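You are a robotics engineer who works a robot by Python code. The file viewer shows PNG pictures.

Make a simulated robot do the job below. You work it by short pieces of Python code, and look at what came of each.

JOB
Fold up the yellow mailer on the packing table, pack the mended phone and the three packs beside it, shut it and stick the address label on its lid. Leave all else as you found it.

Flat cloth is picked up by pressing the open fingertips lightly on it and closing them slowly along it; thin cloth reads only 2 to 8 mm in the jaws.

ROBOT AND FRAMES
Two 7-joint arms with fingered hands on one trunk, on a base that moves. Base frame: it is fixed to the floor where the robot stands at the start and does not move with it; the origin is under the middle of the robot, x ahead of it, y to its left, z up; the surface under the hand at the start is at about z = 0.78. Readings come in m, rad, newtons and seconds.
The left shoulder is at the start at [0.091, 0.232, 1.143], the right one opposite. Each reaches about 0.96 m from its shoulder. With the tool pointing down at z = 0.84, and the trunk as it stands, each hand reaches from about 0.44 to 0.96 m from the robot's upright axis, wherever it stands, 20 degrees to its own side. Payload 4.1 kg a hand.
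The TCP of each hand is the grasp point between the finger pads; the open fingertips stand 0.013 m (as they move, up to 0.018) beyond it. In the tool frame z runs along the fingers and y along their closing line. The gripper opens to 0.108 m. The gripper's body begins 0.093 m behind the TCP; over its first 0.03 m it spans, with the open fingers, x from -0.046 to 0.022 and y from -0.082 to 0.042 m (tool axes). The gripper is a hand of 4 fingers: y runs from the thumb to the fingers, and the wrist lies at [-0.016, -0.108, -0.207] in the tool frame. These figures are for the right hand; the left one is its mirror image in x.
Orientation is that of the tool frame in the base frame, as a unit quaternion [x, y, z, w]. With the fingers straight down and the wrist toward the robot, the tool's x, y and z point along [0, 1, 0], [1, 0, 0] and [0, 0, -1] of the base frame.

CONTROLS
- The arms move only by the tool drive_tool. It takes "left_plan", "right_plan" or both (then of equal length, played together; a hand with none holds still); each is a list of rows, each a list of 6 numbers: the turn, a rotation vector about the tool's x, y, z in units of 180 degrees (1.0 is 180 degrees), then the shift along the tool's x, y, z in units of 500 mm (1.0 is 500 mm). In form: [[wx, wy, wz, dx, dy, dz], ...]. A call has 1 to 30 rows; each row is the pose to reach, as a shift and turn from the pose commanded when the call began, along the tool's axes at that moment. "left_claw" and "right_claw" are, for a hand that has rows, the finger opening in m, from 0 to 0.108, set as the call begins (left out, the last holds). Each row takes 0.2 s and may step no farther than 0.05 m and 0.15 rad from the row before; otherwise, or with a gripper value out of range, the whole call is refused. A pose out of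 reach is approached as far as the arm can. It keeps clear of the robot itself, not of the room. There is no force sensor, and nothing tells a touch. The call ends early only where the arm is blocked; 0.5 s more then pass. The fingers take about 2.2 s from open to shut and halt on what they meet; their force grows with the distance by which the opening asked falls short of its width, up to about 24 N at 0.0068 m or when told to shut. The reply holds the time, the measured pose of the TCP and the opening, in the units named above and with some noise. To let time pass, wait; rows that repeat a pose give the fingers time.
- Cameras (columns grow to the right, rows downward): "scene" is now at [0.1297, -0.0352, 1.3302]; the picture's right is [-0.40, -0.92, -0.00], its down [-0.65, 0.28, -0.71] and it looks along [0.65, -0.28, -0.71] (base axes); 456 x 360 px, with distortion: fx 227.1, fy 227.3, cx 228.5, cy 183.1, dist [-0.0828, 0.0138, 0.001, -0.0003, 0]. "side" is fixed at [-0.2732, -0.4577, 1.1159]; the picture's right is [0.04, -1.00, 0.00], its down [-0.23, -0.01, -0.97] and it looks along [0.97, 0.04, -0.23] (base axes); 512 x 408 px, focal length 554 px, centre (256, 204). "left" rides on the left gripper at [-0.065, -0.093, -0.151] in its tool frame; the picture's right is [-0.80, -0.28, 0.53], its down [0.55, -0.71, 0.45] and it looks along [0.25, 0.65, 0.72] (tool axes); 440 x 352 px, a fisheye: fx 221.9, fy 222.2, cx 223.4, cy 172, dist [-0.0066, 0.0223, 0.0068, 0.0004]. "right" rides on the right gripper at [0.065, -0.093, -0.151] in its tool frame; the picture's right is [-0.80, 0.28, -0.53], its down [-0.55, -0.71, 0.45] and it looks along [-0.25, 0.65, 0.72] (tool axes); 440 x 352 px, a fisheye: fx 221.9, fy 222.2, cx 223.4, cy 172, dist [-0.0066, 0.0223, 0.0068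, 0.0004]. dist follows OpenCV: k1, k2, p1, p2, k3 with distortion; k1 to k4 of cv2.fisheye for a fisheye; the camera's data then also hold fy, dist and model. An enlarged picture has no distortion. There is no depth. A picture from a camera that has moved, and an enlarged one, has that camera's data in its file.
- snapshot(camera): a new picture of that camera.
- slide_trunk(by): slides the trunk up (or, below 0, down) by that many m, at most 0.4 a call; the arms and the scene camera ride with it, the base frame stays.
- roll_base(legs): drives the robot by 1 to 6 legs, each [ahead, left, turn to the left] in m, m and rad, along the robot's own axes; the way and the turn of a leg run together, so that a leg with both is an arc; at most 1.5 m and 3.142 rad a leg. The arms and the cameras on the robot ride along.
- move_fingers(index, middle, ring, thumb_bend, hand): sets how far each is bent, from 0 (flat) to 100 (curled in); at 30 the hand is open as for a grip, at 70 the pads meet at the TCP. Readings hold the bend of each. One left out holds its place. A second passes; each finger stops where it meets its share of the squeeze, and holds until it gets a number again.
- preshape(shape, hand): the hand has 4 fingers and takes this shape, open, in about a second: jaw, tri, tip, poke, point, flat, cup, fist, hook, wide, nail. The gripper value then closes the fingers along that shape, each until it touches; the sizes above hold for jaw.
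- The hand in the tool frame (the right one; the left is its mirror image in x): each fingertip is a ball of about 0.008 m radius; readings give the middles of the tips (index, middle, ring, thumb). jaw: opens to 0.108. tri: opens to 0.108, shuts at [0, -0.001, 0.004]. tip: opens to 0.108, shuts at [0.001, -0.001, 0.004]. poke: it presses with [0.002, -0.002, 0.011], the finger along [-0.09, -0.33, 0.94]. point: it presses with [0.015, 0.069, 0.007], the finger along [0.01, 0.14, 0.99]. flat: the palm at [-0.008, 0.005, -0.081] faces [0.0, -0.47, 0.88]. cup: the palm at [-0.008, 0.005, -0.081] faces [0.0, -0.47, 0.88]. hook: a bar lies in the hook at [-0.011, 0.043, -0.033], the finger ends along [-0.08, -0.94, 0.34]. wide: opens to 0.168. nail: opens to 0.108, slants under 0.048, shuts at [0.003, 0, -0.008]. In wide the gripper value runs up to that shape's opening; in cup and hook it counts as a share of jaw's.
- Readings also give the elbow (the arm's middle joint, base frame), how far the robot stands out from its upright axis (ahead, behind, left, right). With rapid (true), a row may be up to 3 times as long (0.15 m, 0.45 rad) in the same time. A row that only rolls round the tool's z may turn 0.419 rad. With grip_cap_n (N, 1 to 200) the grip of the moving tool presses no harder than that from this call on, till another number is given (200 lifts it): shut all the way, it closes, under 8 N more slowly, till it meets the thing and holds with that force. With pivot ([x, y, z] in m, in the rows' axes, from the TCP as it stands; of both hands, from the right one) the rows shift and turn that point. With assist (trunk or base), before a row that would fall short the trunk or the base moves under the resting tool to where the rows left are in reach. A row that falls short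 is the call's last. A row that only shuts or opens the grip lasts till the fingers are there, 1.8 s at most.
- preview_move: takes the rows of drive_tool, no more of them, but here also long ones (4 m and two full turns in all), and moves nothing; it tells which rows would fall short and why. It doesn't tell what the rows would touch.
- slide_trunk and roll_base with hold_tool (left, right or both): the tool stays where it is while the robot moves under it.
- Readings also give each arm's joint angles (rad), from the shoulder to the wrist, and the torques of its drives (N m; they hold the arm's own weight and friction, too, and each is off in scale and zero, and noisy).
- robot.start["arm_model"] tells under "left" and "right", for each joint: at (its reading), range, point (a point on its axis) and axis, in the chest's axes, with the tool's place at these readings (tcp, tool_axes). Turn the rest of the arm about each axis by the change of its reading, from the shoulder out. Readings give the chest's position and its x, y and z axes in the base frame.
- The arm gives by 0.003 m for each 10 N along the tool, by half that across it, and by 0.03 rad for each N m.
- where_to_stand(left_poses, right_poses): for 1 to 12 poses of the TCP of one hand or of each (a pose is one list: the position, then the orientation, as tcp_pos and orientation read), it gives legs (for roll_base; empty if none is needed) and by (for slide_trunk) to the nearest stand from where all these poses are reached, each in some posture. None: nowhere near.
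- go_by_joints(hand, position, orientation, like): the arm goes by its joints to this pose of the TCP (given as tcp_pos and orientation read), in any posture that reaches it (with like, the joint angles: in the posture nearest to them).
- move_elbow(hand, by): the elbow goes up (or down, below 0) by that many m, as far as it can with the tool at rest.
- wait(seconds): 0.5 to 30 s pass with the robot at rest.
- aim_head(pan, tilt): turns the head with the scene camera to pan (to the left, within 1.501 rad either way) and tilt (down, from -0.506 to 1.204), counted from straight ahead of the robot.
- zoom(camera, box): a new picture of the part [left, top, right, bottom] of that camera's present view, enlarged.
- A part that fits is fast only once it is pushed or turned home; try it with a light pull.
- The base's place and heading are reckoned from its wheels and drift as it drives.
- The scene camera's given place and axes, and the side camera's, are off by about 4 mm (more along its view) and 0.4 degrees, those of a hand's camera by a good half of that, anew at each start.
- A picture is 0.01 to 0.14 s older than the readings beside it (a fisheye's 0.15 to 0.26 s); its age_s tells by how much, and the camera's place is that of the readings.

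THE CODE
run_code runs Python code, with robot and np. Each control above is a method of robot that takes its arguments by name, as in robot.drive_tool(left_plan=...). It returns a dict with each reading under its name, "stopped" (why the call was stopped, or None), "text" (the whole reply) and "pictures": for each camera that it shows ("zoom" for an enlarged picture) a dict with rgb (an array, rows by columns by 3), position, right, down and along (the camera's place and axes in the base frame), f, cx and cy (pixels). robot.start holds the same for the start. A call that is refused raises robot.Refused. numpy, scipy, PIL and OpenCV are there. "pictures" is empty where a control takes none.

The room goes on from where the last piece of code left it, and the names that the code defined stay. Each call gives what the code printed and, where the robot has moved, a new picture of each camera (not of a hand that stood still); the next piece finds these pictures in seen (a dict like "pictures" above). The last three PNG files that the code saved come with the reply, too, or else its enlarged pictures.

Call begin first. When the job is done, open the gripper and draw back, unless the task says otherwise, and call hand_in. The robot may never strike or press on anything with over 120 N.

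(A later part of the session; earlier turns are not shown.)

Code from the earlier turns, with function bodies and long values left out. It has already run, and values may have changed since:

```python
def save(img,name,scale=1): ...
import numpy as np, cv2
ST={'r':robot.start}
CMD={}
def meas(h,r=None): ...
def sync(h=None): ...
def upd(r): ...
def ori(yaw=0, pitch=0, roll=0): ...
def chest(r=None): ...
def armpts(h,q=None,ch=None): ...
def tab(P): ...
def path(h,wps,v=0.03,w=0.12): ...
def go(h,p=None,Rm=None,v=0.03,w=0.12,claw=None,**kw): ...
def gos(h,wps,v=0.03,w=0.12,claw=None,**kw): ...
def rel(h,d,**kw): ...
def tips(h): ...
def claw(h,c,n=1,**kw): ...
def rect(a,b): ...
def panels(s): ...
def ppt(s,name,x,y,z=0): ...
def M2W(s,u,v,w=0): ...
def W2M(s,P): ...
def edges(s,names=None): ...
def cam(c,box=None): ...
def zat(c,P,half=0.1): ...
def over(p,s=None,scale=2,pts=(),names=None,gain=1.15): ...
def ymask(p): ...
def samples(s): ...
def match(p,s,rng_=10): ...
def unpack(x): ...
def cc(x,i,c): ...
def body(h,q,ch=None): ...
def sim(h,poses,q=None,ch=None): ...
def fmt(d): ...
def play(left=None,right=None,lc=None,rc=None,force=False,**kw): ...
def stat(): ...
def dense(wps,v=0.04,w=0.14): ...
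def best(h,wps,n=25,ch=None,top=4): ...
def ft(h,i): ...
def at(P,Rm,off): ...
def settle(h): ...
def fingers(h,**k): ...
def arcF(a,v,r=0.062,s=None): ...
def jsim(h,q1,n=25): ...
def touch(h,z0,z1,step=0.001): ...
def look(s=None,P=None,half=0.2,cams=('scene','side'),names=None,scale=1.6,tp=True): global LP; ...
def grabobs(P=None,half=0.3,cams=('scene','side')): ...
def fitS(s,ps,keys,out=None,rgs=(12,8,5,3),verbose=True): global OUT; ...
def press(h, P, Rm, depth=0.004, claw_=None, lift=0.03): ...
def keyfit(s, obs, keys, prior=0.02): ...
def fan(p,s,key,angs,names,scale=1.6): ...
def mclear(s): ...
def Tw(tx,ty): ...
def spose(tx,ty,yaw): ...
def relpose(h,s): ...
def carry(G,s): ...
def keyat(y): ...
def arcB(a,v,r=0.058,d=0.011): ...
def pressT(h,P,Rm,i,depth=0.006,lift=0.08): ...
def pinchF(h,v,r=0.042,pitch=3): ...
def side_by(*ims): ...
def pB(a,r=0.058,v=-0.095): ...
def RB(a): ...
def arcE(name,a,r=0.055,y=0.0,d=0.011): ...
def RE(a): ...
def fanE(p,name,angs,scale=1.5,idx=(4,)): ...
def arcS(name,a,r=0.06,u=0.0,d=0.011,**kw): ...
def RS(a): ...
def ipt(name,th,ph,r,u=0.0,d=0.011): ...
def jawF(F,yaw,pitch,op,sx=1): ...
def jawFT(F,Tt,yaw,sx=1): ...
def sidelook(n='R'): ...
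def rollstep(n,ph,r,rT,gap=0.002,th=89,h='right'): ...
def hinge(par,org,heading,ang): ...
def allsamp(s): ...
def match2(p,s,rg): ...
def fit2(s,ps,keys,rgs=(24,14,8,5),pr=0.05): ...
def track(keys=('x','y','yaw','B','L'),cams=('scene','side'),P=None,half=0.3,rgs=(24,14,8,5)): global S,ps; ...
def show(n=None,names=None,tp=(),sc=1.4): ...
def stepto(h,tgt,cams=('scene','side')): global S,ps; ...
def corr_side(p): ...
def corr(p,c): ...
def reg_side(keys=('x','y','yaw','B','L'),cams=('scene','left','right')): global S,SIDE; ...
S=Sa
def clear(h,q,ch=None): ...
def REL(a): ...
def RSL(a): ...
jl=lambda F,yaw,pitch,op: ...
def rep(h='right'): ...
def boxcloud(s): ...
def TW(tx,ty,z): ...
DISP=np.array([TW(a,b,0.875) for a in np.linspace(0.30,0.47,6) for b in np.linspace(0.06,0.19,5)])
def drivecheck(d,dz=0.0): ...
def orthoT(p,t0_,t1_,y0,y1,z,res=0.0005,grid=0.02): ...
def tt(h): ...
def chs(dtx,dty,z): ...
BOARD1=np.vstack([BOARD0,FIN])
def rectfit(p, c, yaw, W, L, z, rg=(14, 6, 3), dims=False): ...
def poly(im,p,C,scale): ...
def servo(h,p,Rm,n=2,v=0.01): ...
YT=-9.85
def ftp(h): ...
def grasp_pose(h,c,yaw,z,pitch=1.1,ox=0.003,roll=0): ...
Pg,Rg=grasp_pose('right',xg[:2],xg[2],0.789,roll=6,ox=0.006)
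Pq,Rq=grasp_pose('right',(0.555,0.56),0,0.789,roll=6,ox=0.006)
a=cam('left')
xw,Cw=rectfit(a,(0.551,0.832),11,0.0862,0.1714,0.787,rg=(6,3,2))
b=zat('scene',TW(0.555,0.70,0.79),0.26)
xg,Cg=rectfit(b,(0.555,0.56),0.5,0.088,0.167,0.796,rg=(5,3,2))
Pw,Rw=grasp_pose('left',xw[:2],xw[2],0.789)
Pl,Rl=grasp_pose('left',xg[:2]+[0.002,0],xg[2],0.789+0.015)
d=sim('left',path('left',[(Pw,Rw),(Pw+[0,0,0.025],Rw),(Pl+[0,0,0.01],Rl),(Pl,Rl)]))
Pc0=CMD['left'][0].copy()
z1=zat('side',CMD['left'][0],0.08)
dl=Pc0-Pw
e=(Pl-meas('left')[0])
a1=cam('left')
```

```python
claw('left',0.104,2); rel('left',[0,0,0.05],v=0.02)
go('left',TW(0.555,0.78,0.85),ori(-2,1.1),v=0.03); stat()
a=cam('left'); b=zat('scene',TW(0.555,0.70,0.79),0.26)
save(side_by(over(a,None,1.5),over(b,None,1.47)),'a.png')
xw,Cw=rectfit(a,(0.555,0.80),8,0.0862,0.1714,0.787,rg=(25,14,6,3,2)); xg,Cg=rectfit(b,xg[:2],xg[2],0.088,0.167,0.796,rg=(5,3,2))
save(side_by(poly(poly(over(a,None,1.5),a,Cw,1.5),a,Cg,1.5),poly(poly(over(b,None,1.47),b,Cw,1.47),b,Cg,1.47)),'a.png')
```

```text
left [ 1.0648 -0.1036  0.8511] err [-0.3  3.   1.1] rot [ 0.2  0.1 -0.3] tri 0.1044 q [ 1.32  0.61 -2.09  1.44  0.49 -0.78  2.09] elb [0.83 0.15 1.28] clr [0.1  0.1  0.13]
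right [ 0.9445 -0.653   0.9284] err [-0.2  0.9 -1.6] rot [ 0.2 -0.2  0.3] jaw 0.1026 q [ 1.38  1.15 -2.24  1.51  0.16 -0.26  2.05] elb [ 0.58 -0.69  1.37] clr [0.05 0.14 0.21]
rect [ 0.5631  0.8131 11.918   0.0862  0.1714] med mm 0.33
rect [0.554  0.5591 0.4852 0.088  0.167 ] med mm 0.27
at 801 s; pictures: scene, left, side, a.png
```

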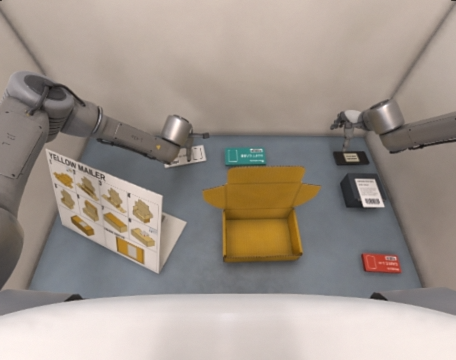

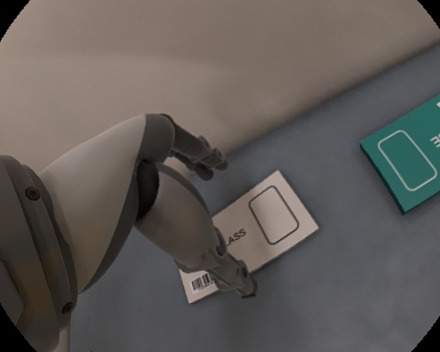

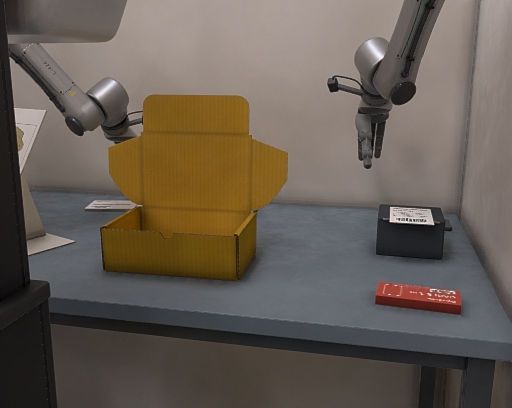

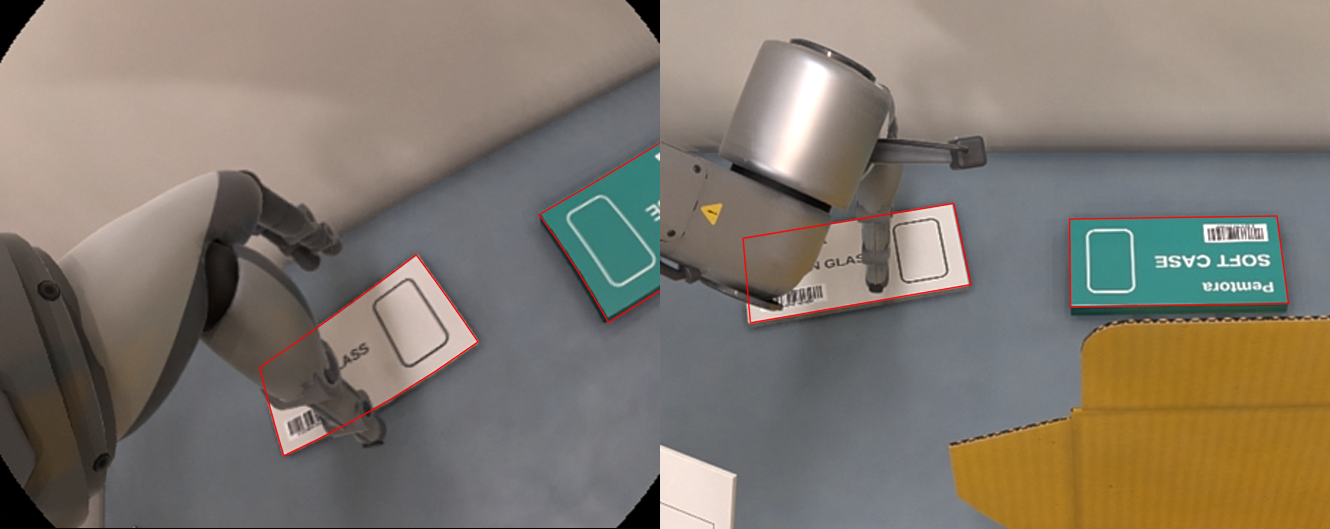

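```python
Pw,Rw=grasp_pose('left',xw[:2],xw[2],0.789,pitch=0.8)
Pl,Rl=grasp_pose('left',xg[:2]+[0.002,0],xg[2],0.789+0.015,pitch=0.8)
d=sim('left',path('left',[(Pw,Rw),(Pw+[0,0,0.025],Rw),(Pl+[0,0,0.01],Rl),(Pl,Rl)])); print(fmt(d))
dl=servo('left',Pw+[0,0,0.012],Rw); 
rel('left',[0,0,0.7862-tips('left')[[0,1,3],2].mean()],v=0.005); tt('left'); Pc0=CMD['left'][0].copy()
claw('left',0.068,4,grip_cap_n=7); tt('left'); ftp('left')
dl=Pc0-Pw; dl[2]=0
gos('left',[(Pc0+[0,0,0.008],None),(Pw+(Pl-Pw)*0.22+dl+[0,0,0.023],None)],v=0.008); ftp('left')
op=ST['r']['left_opening']
if op>0.072:
    gos('left',[(Pl+dl+[0,-0.001,0.011],Rl)],v=0.022); ftp('left')
    if ST['r']['left_opening']>0.072:
        e=(Pl-meas('left')[0]); e[2]=0; print(e)
        rel('left',e+[0,0,0.8045-tips('left')[[0,1,3],2].mean()],v=0.005); tt('left')
a1=cam('left'); save(poly(over(a1,None,2),a1,Cg,2),'a.png')
```

```text
err 0.000 lim 0.468 wall 0.096 board 0.049 table 0.072 q [ 1.29  0.07 -2.08  0.93  0.76 -0.74  1.89]
left open 0.104 [[0.6233, 0.8109, 0.7881], [0.6206, 0.8298, 0.7891], [0.5499, 0.8326, 0.8525], [0.5042, 0.8033, 0.7893]]
left open 0.0839 [[0.612, 0.8097, 0.789], [0.6082, 0.8273, 0.7891], [0.5492, 0.8323, 0.8556], [0.5129, 0.8054, 0.7885]]
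0.0839 [[-0.0088, 0.0482, 0.0041], [0.0092, 0.048, 0.0042], [0.0266, -0.0078, -0.063], [0.007, -0.0498, 0.0033]]
0.0687 [[-0.0091, 0.0419, 0.0052], [0.0096, 0.0421, 0.0045], [0.0269, -0.0084, -0.0597], [0.0045, -0.0427, 0.0037]]
at 808 s; pictures: scene, left, side, a.png
```

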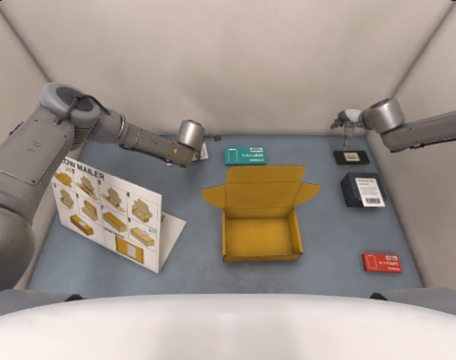

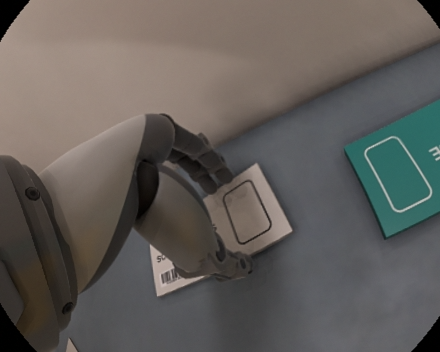

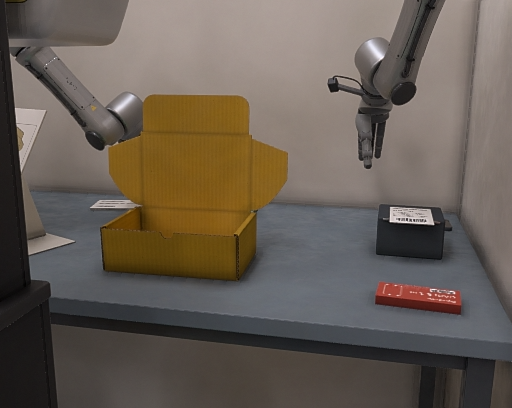

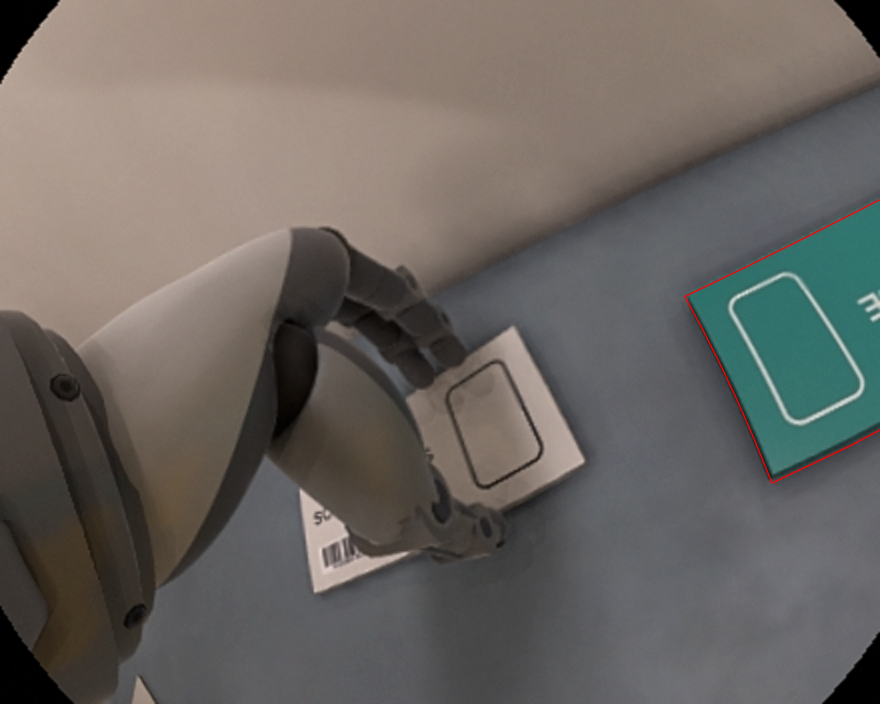

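```python
claw('left',0.104,3); go('left',TW(0.56,0.79,0.84),v=0.02)
a=cam('left'); xw,Cw=rectfit(a,xw[:2],xw[2],0.0862,0.1714,0.787,rg=(20,10,5,3,2))
Pw,Rw=grasp_pose('left',xw[:2],xw[2],0.789,pitch=0.8)
dl=servo('left',Pw+[0,0,0.012],Rw); 
rel('left',[0,0,0.788-tips('left')[[0,1,3],2].mean()],v=0.005); tt('left'); Pc0=CMD['left'][0].copy()
claw('left',0.06,5,grip_cap_n=3); tt('left'); ftp('left'); claw('left',0.06,4); ftp('left')
rel('left',[0,0,0.007],v=0.003); tt('left'); ftp('left')
z1=zat('side',CMD['left'][0],0.08)
for i in range(3):
    rel('left',[0,-0.02,0],v=0.015); rel('left',[0,0.012,0],v=0.015); ftp('left')
z2=zat('side',CMD['left'][0],0.08); save(side_by(over(z1,None,1.3),over(z2,None,1.3)),'a.png')
```

```text
rect [ 0.5715  0.8094 11.5979  0.0862  0.1714] med mm 0.27
left open 0.103 [[0.6323, 0.8114, 0.7892], [0.6276, 0.8306, 0.7884], [0.5571, 0.8323, 0.8522], [0.5117, 0.8026, 0.7897]]
left open 0.0814 [[0.6216, 0.8086, 0.7903], [0.6178, 0.827, 0.7902], [0.5597, 0.8331, 0.8575], [0.523, 0.8033, 0.7884]]
0.0814 [[-0.0099, 0.0487, 0.0032], [0.0089, 0.0487, 0.0034], [0.0271, -0.0057, -0.0648], [0.005, -0.049, 0.0035]]
0.0814 [[-0.0099, 0.0487, 0.0032], [0.0089, 0.0487, 0.0034], [0.0271, -0.0057, -0.0648], [0.0055, -0.049, 0.0033]]
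left open 0.0742 [[0.6161, 0.8066, 0.7953], [0.6159, 0.8266, 0.7958], [0.5598, 0.8316, 0.8638], [0.5274, 0.8023, 0.7966]]
0.0742 [[-0.0093, 0.0431, 0.0044], [0.0104, 0.047, 0.0041], [0.0271, -0.0057, -0.0648], [0.0047, -0.0446, 0.0017]]
0.0739 [[-0.0093, 0.0431, 0.0044], [0.0088, 0.0473, 0.0042], [0.0271, -0.0057, -0.0648], [0.0056, -0.0465, 0.0028]]
0.0739 [[-0.0093, 0.0431, 0.0044], [0.0088, 0.0473, 0.0042], [0.0271, -0.0057, -0.0648], [0.0056, -0.0465, 0.0028]]
0.0749 [[-0.0093, 0.0431, 0.0044], [0.0088, 0.0473, 0.0042], [0.0271, -0.0057, -0.0648], [0.0057, -0.0447, 0.0032]]
at 822 s; pictures: scene, left, side, a.png
```

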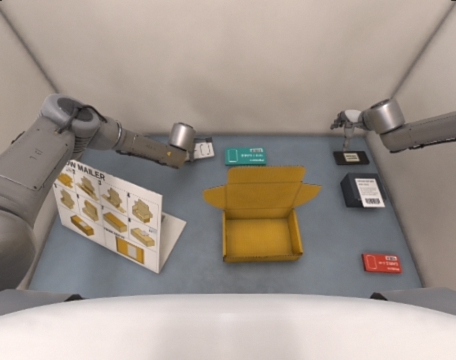

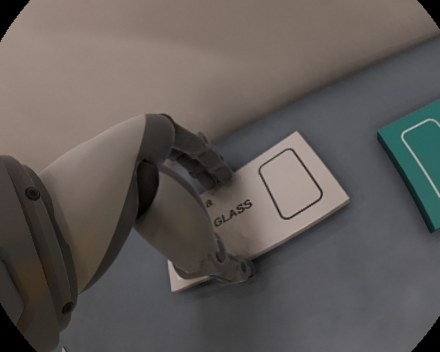

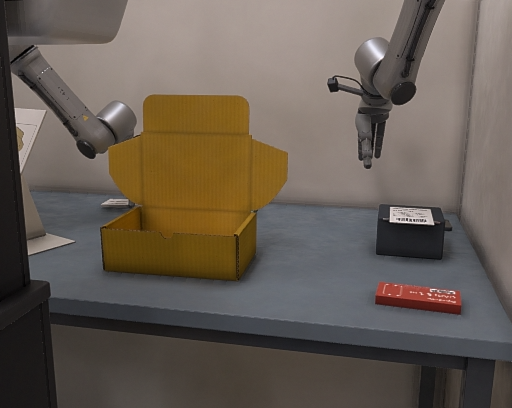

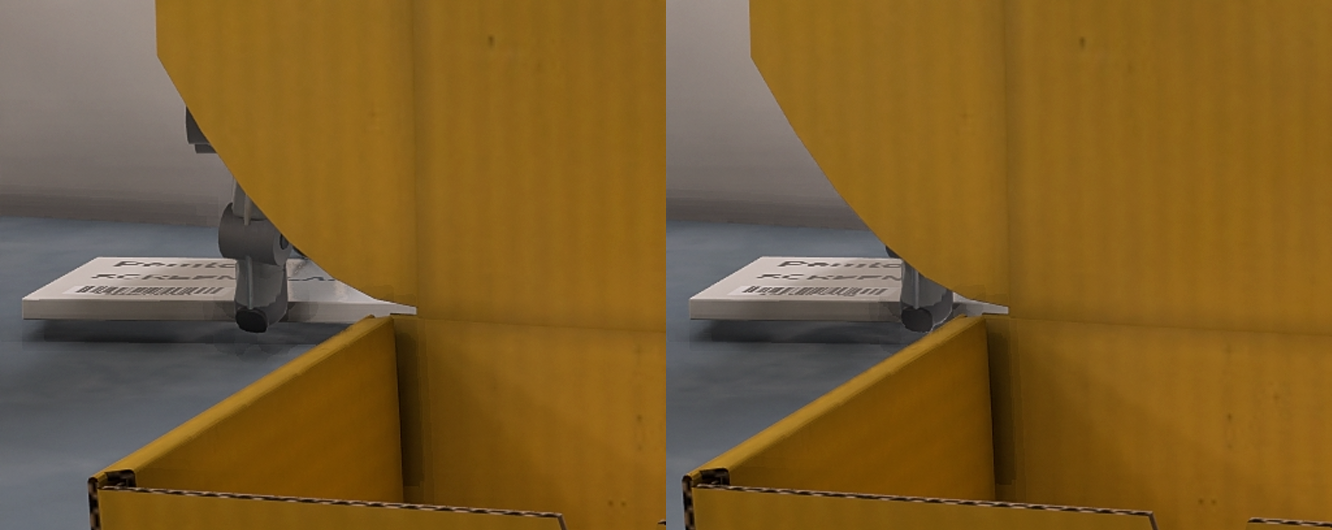

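```python
a=cam('left'); xh,Ch=rectfit(a,tab(CMD['left'][0])+[-0.002,0.003],xw[2],0.0862,0.1714,0.791,rg=(12,6,3))
mp,mR=meas('left'); cW=TW(xh[0],xh[1],mp[2]); offw=mR.T@(cW-mp); dyaw=xh[2]+YT-np.degrees(np.arctan2(mR[1,1],mR[0,1])); print(offw,dyaw)
Rl=ori(xg[2]+YT-dyaw,0.8); z0=CMD['left'][0][2]
def Wp(ty_,dz): return at(TW(xg[0]+0.002,ty_,z0+dz),Rl,offw)
gos('left',[Wp(xg[1]+0.167/2+0.0857+0.012,0)],v=0.012,w=0.05,claw=0.06,grip_cap_n=5); ftp('left')
gos('left',[Wp(xg[1]+0.167/2+0.0857+0.008,0.008),Wp(xg[1]+0.167/2+0.0857,0.02)],v=0.006); ftp('left')
if ST['r']['left_opening']>0.068:
    gos('left',[Wp(xg[1],0.02)],v=0.02); ftp('left')
    if ST['r']['left_opening']>0.068:
        gos('left',[Wp(xg[1],0.011)],v=0.005); ftp('left')
tt('left'); a1=cam('left'); save(poly(over(a1,None,2),a1,Cg,2),'a.png')
```

```text
rect [0.5778 0.7936 9.1134 0.0862 0.1714] med mm 1.16
[0.0095 0.0048 0.0001] -2.1941990967024663
0.0739 [[-0.0093, 0.0431, 0.0044], [0.0088, 0.0473, 0.0042], [0.0276, -0.0058, -0.0687], [0.0057, -0.0447, 0.0032]]
0.0739 [[-0.0093, 0.0431, 0.0044], [0.0086, 0.0462, 0.0027], [0.0276, -0.0058, -0.0687], [0.0057, -0.0447, 0.0032]]
0.0739 [[-0.0093, 0.0431, 0.0044], [0.0086, 0.0462, 0.0027], [0.0276, -0.0058, -0.0687], [0.0057, -0.0447, 0.0032]]
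0.0738 [[-0.0093, 0.0431, 0.0044], [0.0098, 0.0461, 0.0044], [0.0276, -0.0058, -0.0687], [0.0057, -0.0447, 0.0032]]
left open 0.0738 [[0.5944, 0.5427, 0.8052], [0.5964, 0.5619, 0.8053], [0.5425, 0.5767, 0.8776], [0.5059, 0.5533, 0.805]]
at 828 s; pictures: scene, left, side, a.png
```

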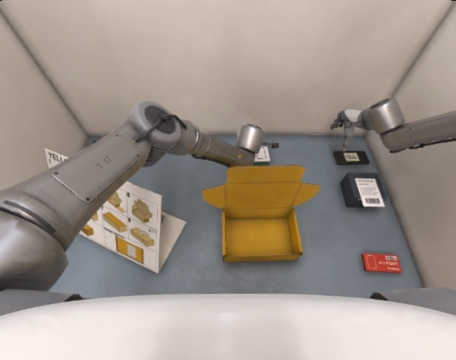

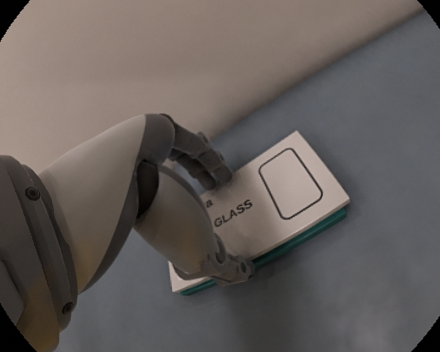

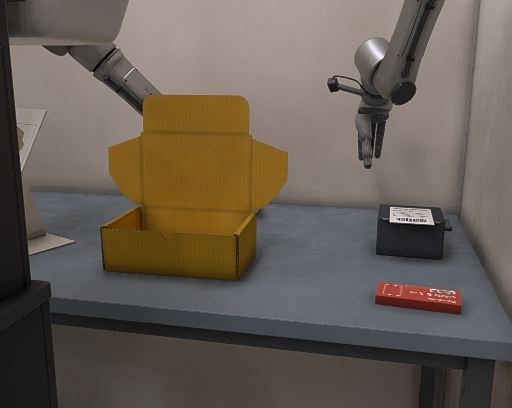

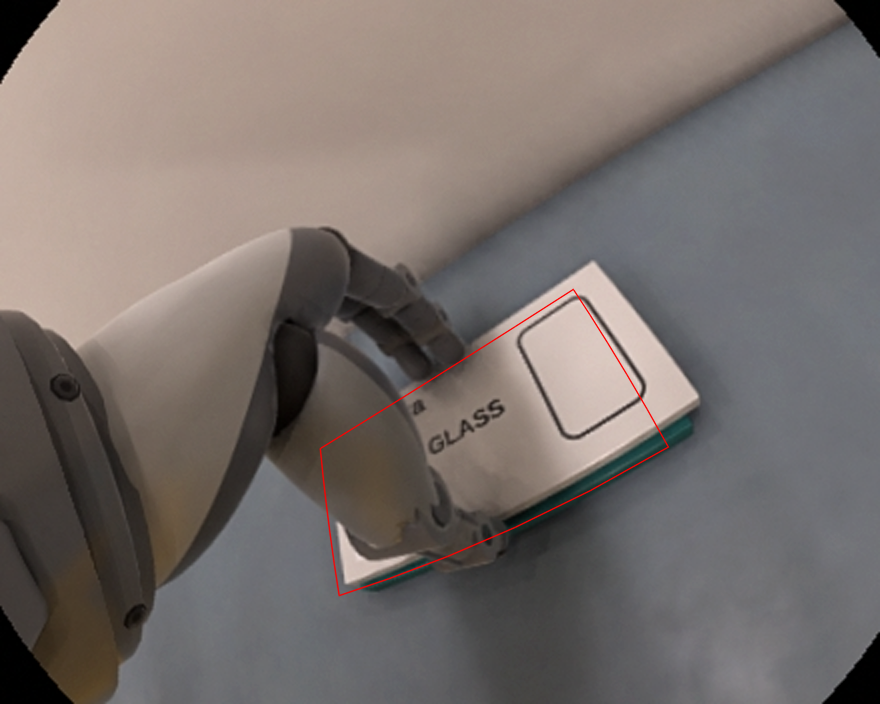

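```python
rel('left',[0,0,-0.002],v=0.002); claw('left',0.104,4)
rel('left',[0,0,0.05],v=0.015); a1=cam('left')
go('left',TW(0.55,0.80,0.92),v=0.03); upd(robot.preshape(shape='jaw',hand='left')); sync('left'); stat()
b=zat('scene',TW(0.555,0.55,0.80),0.12); xw,Cw=rectfit(b,(0.556,0.552),0.5,0.0862,0.1714,0.802,rg=(10,5,3))
a2=cam('right'); a3=cam('left')
save(np.vstack([side_by(poly(over(a1,None,1.5),a1,Cw,1.5),poly(over(a3,None,1.5),a3,Cw,1.5))]),'a.png'); save(poly(over(b,None,2),b,Cw,2),'b.png')
```

```text
left [ 1.0652 -0.0858  0.9205] err [0. 0. 0.] rot [0. 0. 0.] jaw 0.1039 q [ 1.43  0.75 -2.09  1.62  0.52 -0.75  2.  ] elb [0.83 0.18 1.34] clr [0.11 0.14 0.2 ]
right [ 0.9435 -0.6533  0.9281] err [-1.2  0.6 -1.9] rot [ 0.2 -0.2  0.3] jaw 0.1026 q [ 1.37  1.14 -2.23  1.5   0.15 -0.26  2.06] elb [ 0.58 -0.69  1.37] clr [0.05 0.14 0.21]
rect [0.5559 0.5467 2.7405 0.0862 0.1714] med mm 0.02
at 835 s; pictures: scene, left, side, a.png, b.png
```

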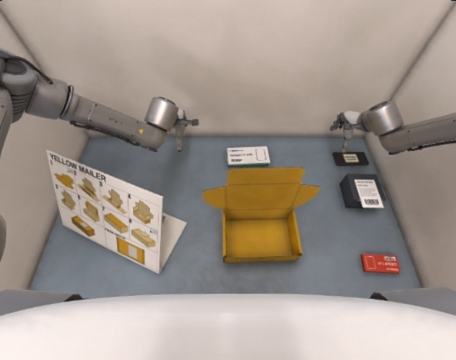

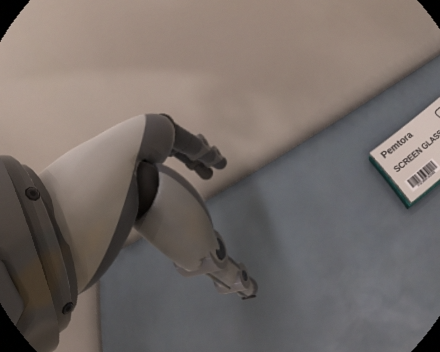

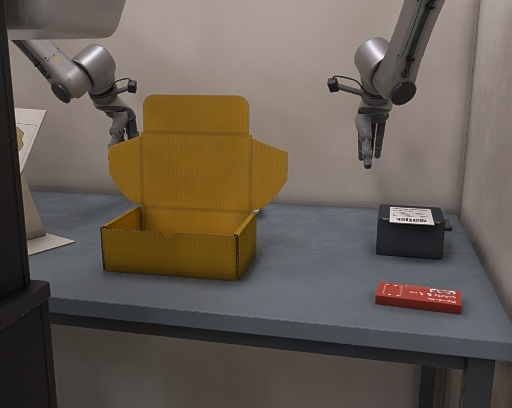

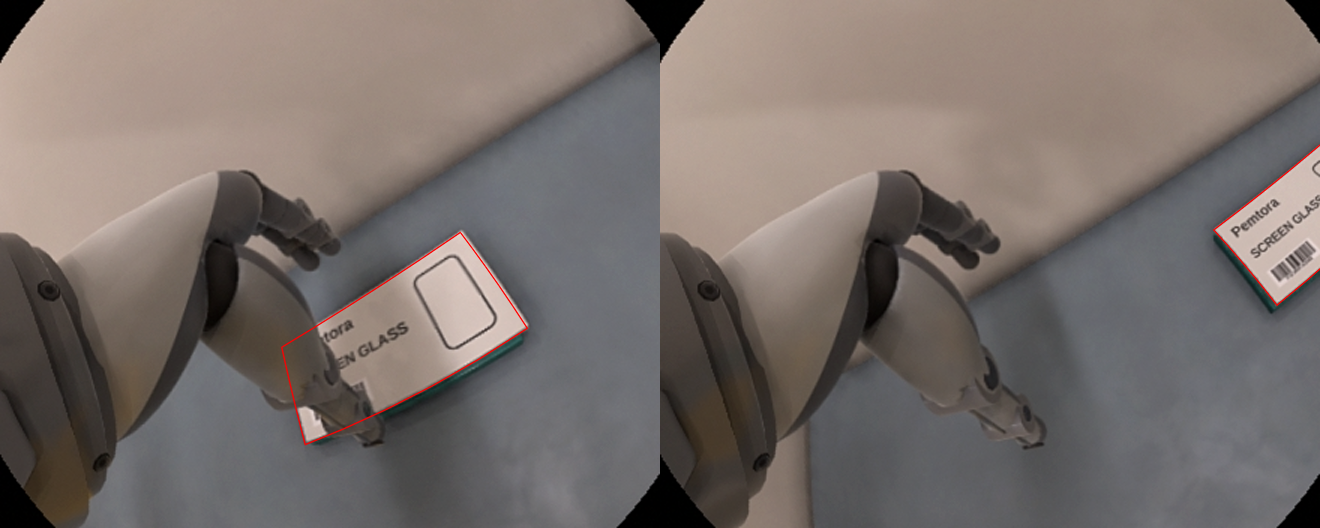

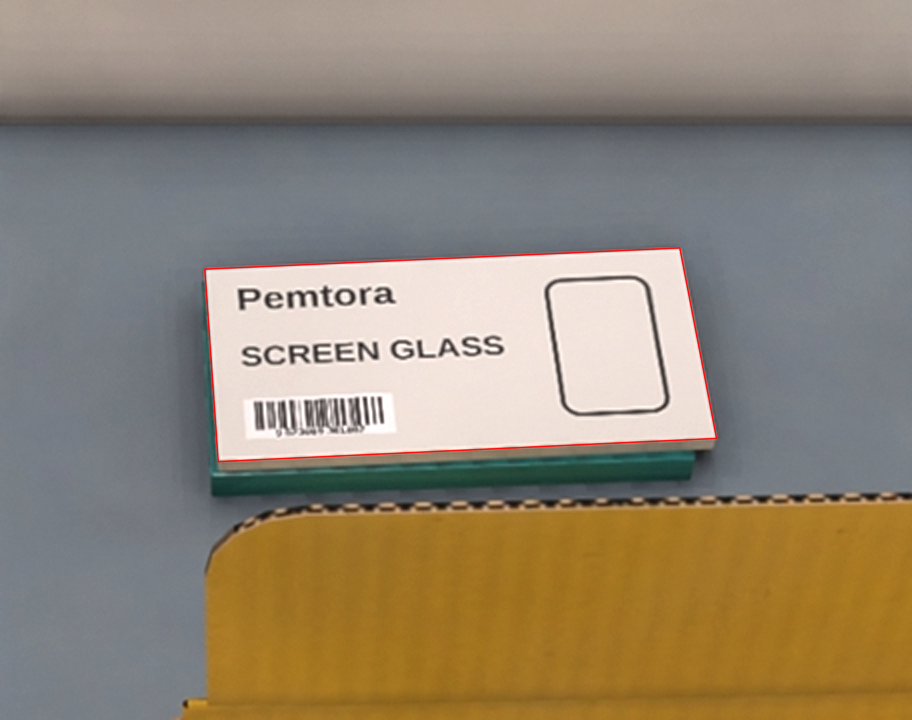

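```python
c0,C0=chest(); print(c0)
xs=np.array([0.5547,0.5495,2.4])
def box_pose(h,u,v,w,pitch=1.1,ox=0.006,roll=None):
    sx=1 if h=='left' else -1; Rm=ori(S['yaw'],pitch,-6*sx if roll is None else roll)
    return at(M2W(S,u,v,w),Rm,[sx*ox,0,0.0038])
for h in ('left','right'):
    sx=1 if h=='left' else -1
    P_,R_=grasp_pose(h,xs[:2],xs[2],0.789,roll=-6*sx,ox=0.006)
    d=sim(h,path(h,[(P_+[0,0,0.1],R_),(P_,R_),(P_+[0,0,0.25],R_)])); print(h,'grasp',fmt(d))
    for dz in (0.09,0.05):
        d2=sim(h,dense([(P_+[0,0,0.25+dz],R_),box_pose(h,-0.02,0,0.34),box_pose(h,-0.02,0,0.12),box_pose(h,0,0,0.1),box_pose(h,0,0,0.008)]),d['q'],chs(0,0,c0[2]+dz)); print('  ',dz,fmt(d2),armpts(h,d2['q'],chs(0,0,c0[2]+dz))[3].round(2), np.max(d2['Q'],0).round(2))
```

```text
[ 0.3307 -0.1249  1.3443]
left grasp err 0.000 lim 0.438 wall 0.103 board 0.040 table 0.071 q [ 1.66  0.37 -1.89  1.49  0.92 -0.94  1.95]
   0.09 err 0.000 lim 0.104 wall 0.103 board 0.029 table 0.074 q [ 1.15 -0.1  -2.44  1.56  0.33 -1.29  2.82] [ 0.74 -0.07  1.24] [ 1.68  0.42 -1.87  2.41  0.92 -0.94  2.83]
   0.05 err 0.000 lim 0.053 wall 0.103 board 0.029 table 0.074 q [ 1.25 -0.09 -2.4   1.7   0.37 -1.34  2.84] [ 0.75 -0.08  1.23] [ 1.77  0.43 -1.78  2.46  0.92 -0.94  2.85]
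right grasp err 0.000 lim 0.327 wall 0.067 board 0.034 table 0.071 q [ 1.77  0.7  -2.24  1.73  0.67 -0.59  2.09]
   0.09 err 0.086 lim 0.020 wall 0.102 board 0.030 table 0.074 q [ 1.04  0.4  -2.53  1.81 -0.17 -1.29  2.82] [ 0.67 -0.51  1.24] [ 1.93  0.87 -2.22  2.49  0.67 -0.59  2.82]
   0.05 err 0.107 lim 0.020 wall 0.102 board 0.015 table 0.074 q [ 1.12  0.43 -2.54  1.94 -0.14 -1.35  2.81] [ 0.69 -0.51  1.23] [ 2.01  0.89 -2.22  2.49  0.67 -0.59  2.84]
at 835 s; pictures: none, as the robot has not moved
```

```python
P_,R_=grasp_pose('left',xs[:2],xs[2],0.789,roll=-6,ox=0.006)
gos('left',[(P_+[0,0,0.09],R_),(P_+[0,0,0.045],R_)],v=0.03,claw=0.108); stat()
dl=servo('left',P_+[0,0,0.028],R_); tt('left')
rel('left',[0,0,0.7888-tips('left')[[0,1,3],2].mean()],v=0.007); tt('left'); stat()
claw('left',0.072,4,grip_cap_n=16); claw('left',0.072,2); tt('left'); ftp('left')
rel('left',[0,0,0.013],v=0.004); tt('left'); ftp('left'); a1=cam('left')
for i in range(3):
    rel('left',[0.015,0.015,0.002],v=0.03); rel('left',[-0.015,-0.015,-0.002],v=0.03); ftp('left')
a2=cam('left'); save(side_by(over(a1,None,1.5),over(a2,None,1.5)),'a.png')
```

```text
left [ 1.0226 -0.3395  0.8391] err [-1.9 -0.4  0.7] rot [-0.  -0.2 -0.3] jaw 0.1039 q [ 1.31  0.15 -2.02  1.08  0.65 -0.76  2.04] elb [ 0.8  -0.02  1.23] clr [0.11 0.06 0.12]
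right [ 0.9434 -0.6535  0.9281] err [-1.3  0.4 -1.9] rot [ 0.2 -0.2  0.3] jaw 0.1026 q [ 1.37  1.14 -2.23  1.5   0.15 -0.26  2.06] elb [ 0.58 -0.69  1.37] clr [0.05 0.14 0.21]
left open 0.1039 [[0.6174, 0.5387, 0.8192], [0.6148, 0.5552, 0.8174], [0.6146, 0.5742, 0.8193], [0.4928, 0.5488, 0.8162]]
left open 0.1039 [[0.6179, 0.5367, 0.7927], [0.6153, 0.5532, 0.7909], [0.615, 0.5722, 0.7928], [0.4933, 0.5468, 0.7897]]
left [ 1.0245 -0.3406  0.7944] err [-3.  -0.8  0.5] rot [-0.  -0.4 -0.3] jaw 0.1039 q [ 1.21  0.06 -2.03  0.88  0.64 -0.68  1.99] elb [ 0.78 -0.04  1.19] clr [0.11 0.04 0.07]
right [ 0.9434 -0.6533  0.9281] err [-1.3  0.6 -1.9] rot [ 0.2 -0.2  0.3] jaw 0.1026 q [ 1.38  1.14 -2.23  1.5   0.15 -0.26  2.06] elb [ 0.59 -0.69  1.37] clr [0.05 0.14 0.21]
left open 0.0843 [[0.6057, 0.5381, 0.7916], [0.6064, 0.5544, 0.7916], [0.6055, 0.5739, 0.7931], [0.5088, 0.5468, 0.7905]]
0.0843 [[-0.0076, 0.0498, 0.0051], [0.0086, 0.0511, 0.0034], [0.0279, 0.051, -0.0001], [0.0047, -0.0467, 0.0026]]
left open 0.0843 [[0.6044, 0.5362, 0.8042], [0.6051, 0.5525, 0.8042], [0.6042, 0.5721, 0.8057], [0.5075, 0.545, 0.8029]]
0.0843 [[-0.0076, 0.0498, 0.0051], [0.0086, 0.0511, 0.0034], [0.0279, 0.051, -0.0001], [0.0047, -0.0467, 0.0026]]
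0.0844 [[-0.0076, 0.0498, 0.0051], [0.0086, 0.0511, 0.0034], [0.0279, 0.051, -0.0001], [0.0047, -0.0467, 0.0026]]
0.0821 [[-0.0076, 0.0498, 0.0051], [0.0082, 0.0502, 0.0039], [0.0265, 0.0505, 0.0005], [0.0048, -0.0478, 0.0019]]
0.0826 [[-0.0099, 0.0493, 0.0051], [0.0082, 0.0502, 0.0039], [0.0274, 0.0505, -0.0003], [0.0048, -0.0478, 0.0019]]
at 849 s; pictures: scene, left, side, a.png
```

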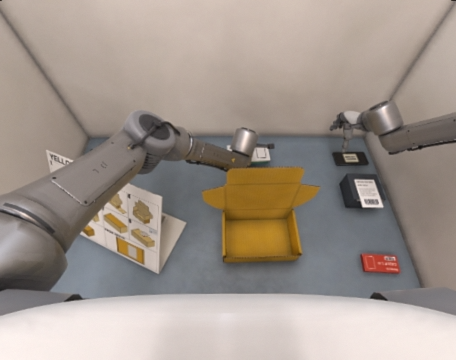

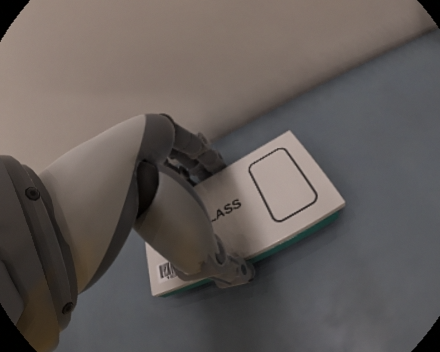

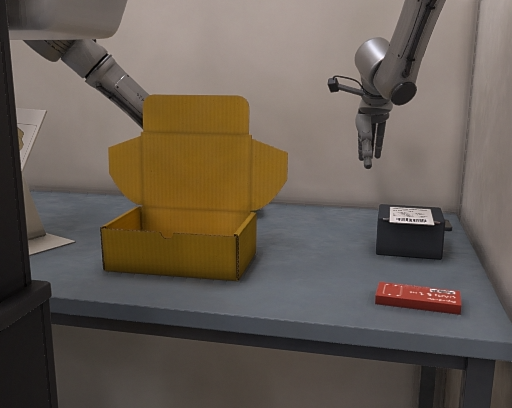

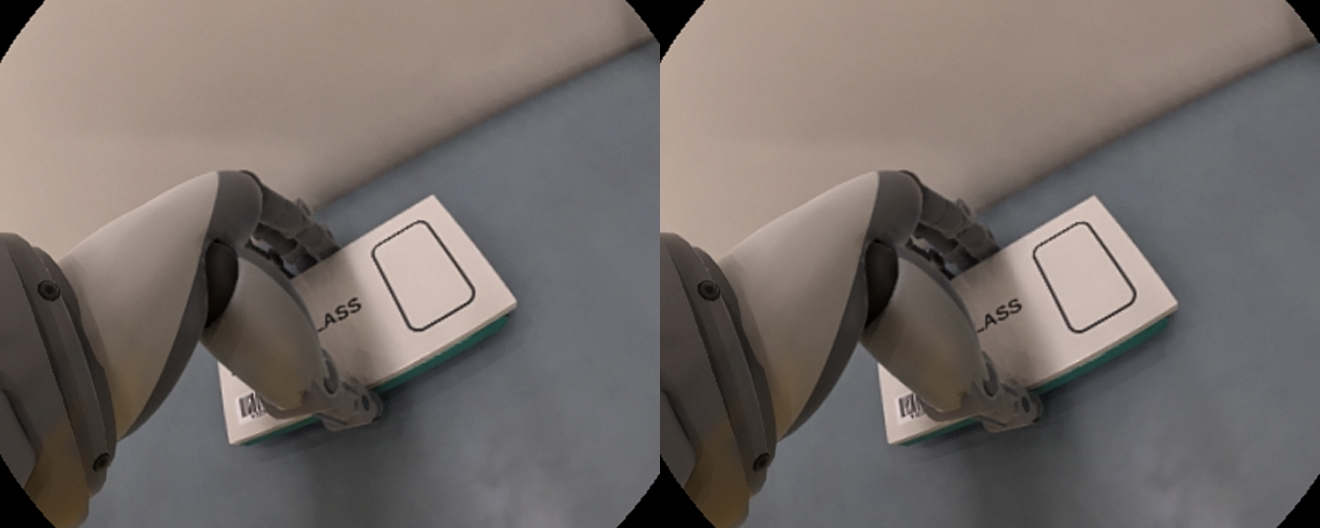

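```python
rel('left',[0,0,-0.013],v=0.004); claw('left',0.094,3)
for i in range(3):
    e=0.7885-tips('left')[[0,1,3],2].mean()
    if abs(e)<0.0008: break
    rel('left',[0,0,e],v=0.003); tt('left')
claw('left',0.072,3,grip_cap_n=16); claw('left',0.072,2); tt('left'); ftp('left'); Zg=tips('left')[[0,1,3],2].mean()-0.781; Pc0=CMD['left'][0].copy()
rel('left',[0,0,0.014],v=0.004); tt('left'); ftp('left'); a1=cam('left')
for i in range(2):
    rel('left',[0.015,0.015,0.002],v=0.03); rel('left',[-0.015,-0.015,-0.002],v=0.03); ftp('left')
a2=cam('left'); xh,Ch=rectfit(a2,xw[:2],xw[2],0.0862,0.1714,0.802+0.012,rg=(6,3,2))
save(side_by(over(a1,None,1.5),poly(over(a2,None,1.5),a2,Ch,1.5)),'a.png'); print(Zg)
```

```text
left open 0.085 [[0.6044, 0.5367, 0.7898], [0.6047, 0.5554, 0.7893], [0.6042, 0.5734, 0.7912], [0.5069, 0.5468, 0.7887]]
0.085 [[-0.0086, 0.0486, 0.0053], [0.0101, 0.0496, 0.0038], [0.0278, 0.0499, 0.0001], [0.0051, -0.0484, 0.0025]]
left open 0.085 [[0.6046, 0.5355, 0.8041], [0.6049, 0.5532, 0.8034], [0.6046, 0.5716, 0.8056], [0.5071, 0.5456, 0.8029]]
0.085 [[-0.0086, 0.0486, 0.0053], [0.0091, 0.0496, 0.0041], [0.0271, 0.05, 0.0], [0.0051, -0.0484, 0.0025]]
0.0847 [[-0.0086, 0.0486, 0.0053], [0.0091, 0.0496, 0.0041], [0.0271, 0.05, 0.0], [0.0051, -0.0484, 0.0025]]
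0.0847 [[-0.0086, 0.0486, 0.0053], [0.0091, 0.0496, 0.0041], [0.0271, 0.05, 0.0], [0.0051, -0.0484, 0.0025]]
rect [0.5569 0.5436 2.6361 0.0862 0.1714] med mm 0.50
0.00824829525190407
at 858 s; pictures: scene, side, a.png
```

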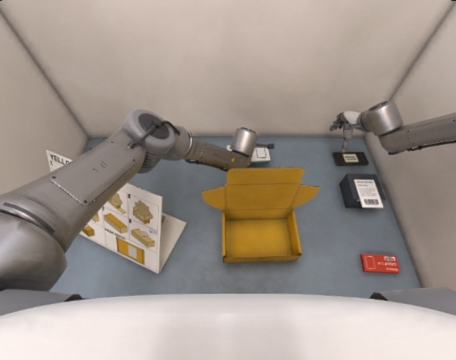

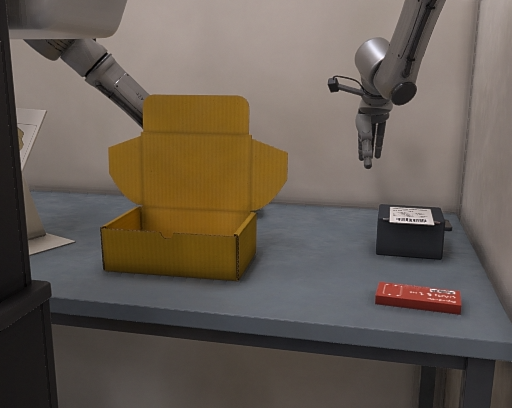

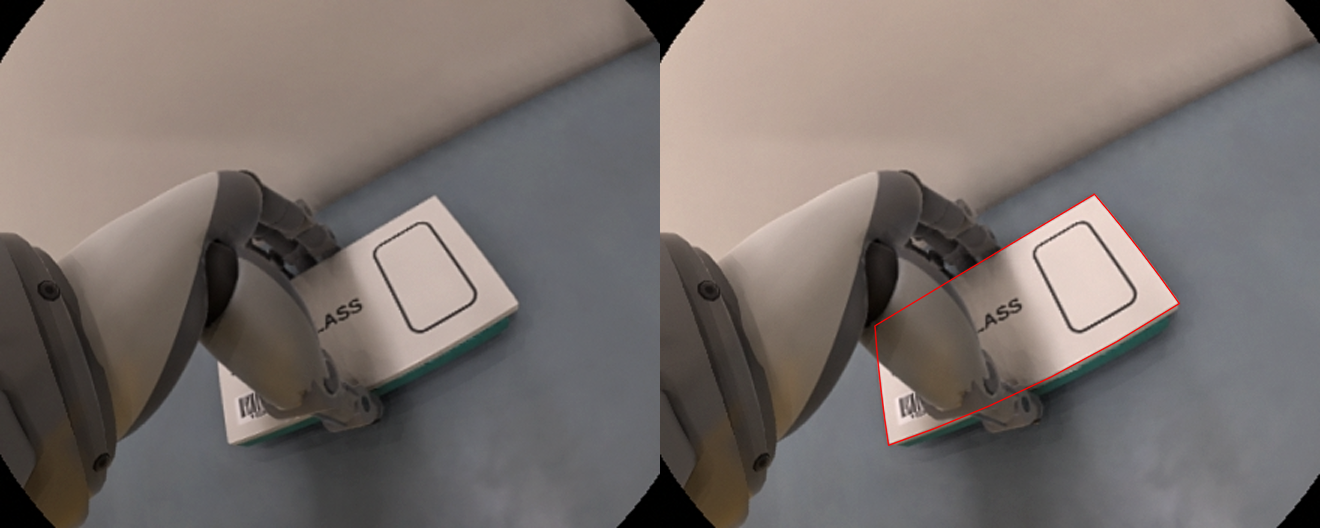

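```python
mp,mR=meas('left'); offs=mR.T@(TW(0.556,0.546,tips('left')[[0,1,3],2].mean())-mp); print(offs)
Rb=ori(S['yaw'],1.1,-6)
def Bp(u,v,w): return at(M2W(S,u,v,w),Rb,offs)
go('left',np.r_[CMD['left'][0][:2],1.03],v=0.025); ftp('left')
upd(robot.slide_trunk(by=0.085)); sync(); ftp('left'); print(CMD['left'][0],chest()[0])
wp=[Bp(0.16,0,0.335),Bp(-0.025,0,0.325),Bp(-0.025,0,0.13)]
print(fmt(sim('left',path('left',wp+[Bp(0,0,0.1),Bp(0,0,0.008)]))))
gos('left',wp,v=0.025); ftp('left'); stat()
a=cam('left'); z=zat('side',M2W(S,0,0,0.1),0.18); save(side_by(over(a,S,1.5,names=['base','F','B','IL','IR']),over(z,S,1.3,list(tips('left')),names=['F','B','SL','SR'])),'a.png')
```

```text
[0.0031 0.0012 0.0034]
0.0847 [[-0.0086, 0.0486, 0.0053], [0.0091, 0.0496, 0.0041], [0.0271, 0.05, 0.0], [0.0051, -0.0484, 0.0025]]
0.0846 [[-0.0086, 0.0486, 0.0053], [0.0091, 0.0496, 0.0041], [0.0271, 0.05, 0.0], [0.0051, -0.0484, 0.0025]]
[ 1.0239 -0.3418  1.111 ] [ 0.3313 -0.1279  1.4345]
err 0.000 lim 0.106 wall 0.131 board 0.031 table 0.073 q [ 1.13 -0.08 -2.43  1.57  0.3  -1.3   2.8 ]
0.0822 [[-0.0086, 0.0486, 0.0053], [0.0103, 0.0506, 0.0048], [0.0271, 0.05, 0.0], [0.0051, -0.0484, 0.0025]]
left [ 0.648  -0.2898  0.9191] err [-1.4  1.5  1.3] rot [ 0.2  0.  -0. ] jaw 0.0822 q [ 1.04  0.12 -2.08  1.97  0.21 -1.68  2.48] elb [0.76 0.01 1.23] clr [0.35 0.06 0.2 ]
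right [ 0.9447 -0.652   1.0093] err [-0.5  1.3 -0.2] rot [0. 0. 0.] jaw 0.1026 q [ 1.35  1.13 -2.22  1.48  0.12 -0.26  2.08] elb [ 0.59 -0.69  1.45] clr [0.05 0.19 0.29]
at 869 s; pictures: scene, right, left, side, a.png
```

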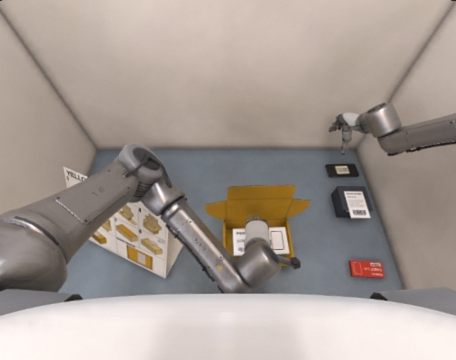

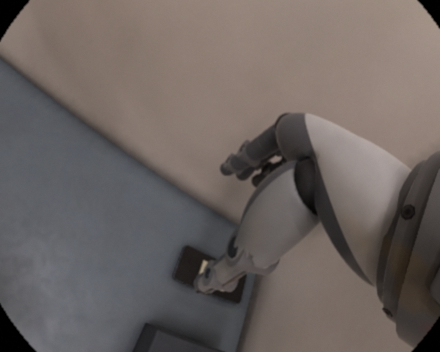

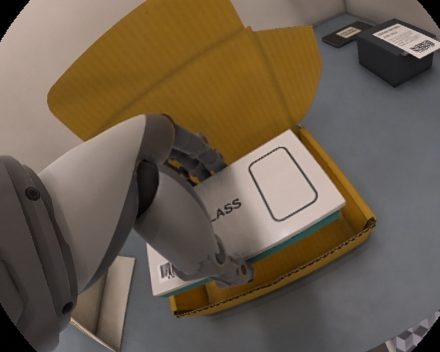

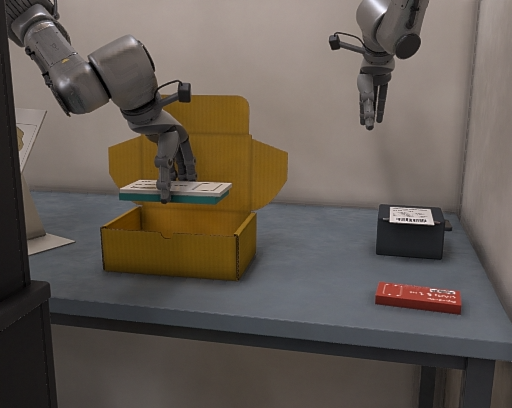

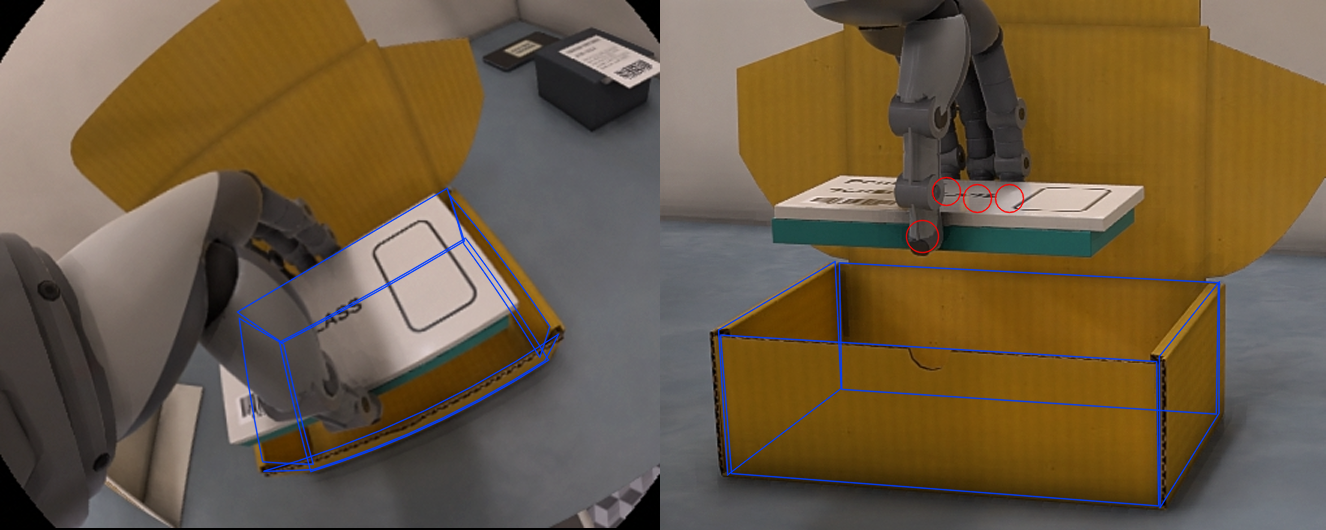

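```python
S['B']=86.0
t=fit2(S,[a,z],['x','y','yaw'],rgs=(8,5,3))
BOARD=np.vstack([BOARD1,DISP])
dl=servo('left',*Bp(-0.002,0,0.10)); print(dl)
def uvw(h): print(h,ST['r'][h+'_opening'],W2M(S,tips(h)).round(4).tolist())
uvw('left')
P_,R_=Bp(-0.002,0,0.05); go('left',P_+dl,R_,v=0.012); uvw('left')
P_,R_=Bp(-0.002,0,0.016); dl=servo('left',P_,R_); uvw('left')
rel('left',[0,0,0.0082-W2M(S,tips('left'))[[0,1,3],2].mean()],v=0.003); uvw('left'); stat()
a=cam('left'); save(over(a,S,2,names=['F','IL','IR']),'a.png')
```

```text
[123, 105] med px 0.51 {'x': 0.6754, 'y': -0.2937, 'yaw': -9.0} tab [0.203 0.529]
[ 0.0004 -0.0007 -0.0011]
left 0.0822 [[0.0454, -0.0116, 0.0998], [0.0474, 0.0072, 0.0984], [0.0467, 0.0244, 0.1014], [-0.0516, 0.0022, 0.0994]]
left 0.0819 [[0.0441, -0.0126, 0.0498], [0.0454, 0.0045, 0.0495], [0.0454, 0.0234, 0.0514], [-0.053, 0.0012, 0.0494]]
left 0.0825 [[0.0467, -0.0116, 0.0147], [0.0481, 0.0055, 0.0144], [0.0481, 0.0244, 0.0163], [-0.0503, 0.0022, 0.0143]]
left 0.0825 [[0.0469, -0.0112, 0.0099], [0.0483, 0.006, 0.0096], [0.0482, 0.0249, 0.0117], [-0.0502, 0.0026, 0.0095]]
left [ 0.6736 -0.2946  0.7975] err [0.5 0.3 2.7] rot [ 0.2 -0.  -0. ] jaw 0.0825 q [ 0.8   0.1  -2.08  1.54  0.03 -1.4   2.37] elb [0.7  0.03 1.15] clr [0.35 0.03 0.08]
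right [ 0.9446 -0.652   1.0095] err [-0.6  1.3  0. ] rot [0. 0. 0.] jaw 0.1026 q [ 1.35  1.13 -2.22  1.48  0.13 -0.26  2.08] elb [ 0.59 -0.69  1.45] clr [0.05 0.21 0.29]
at 876 s; pictures: scene, left, side, a.png
```

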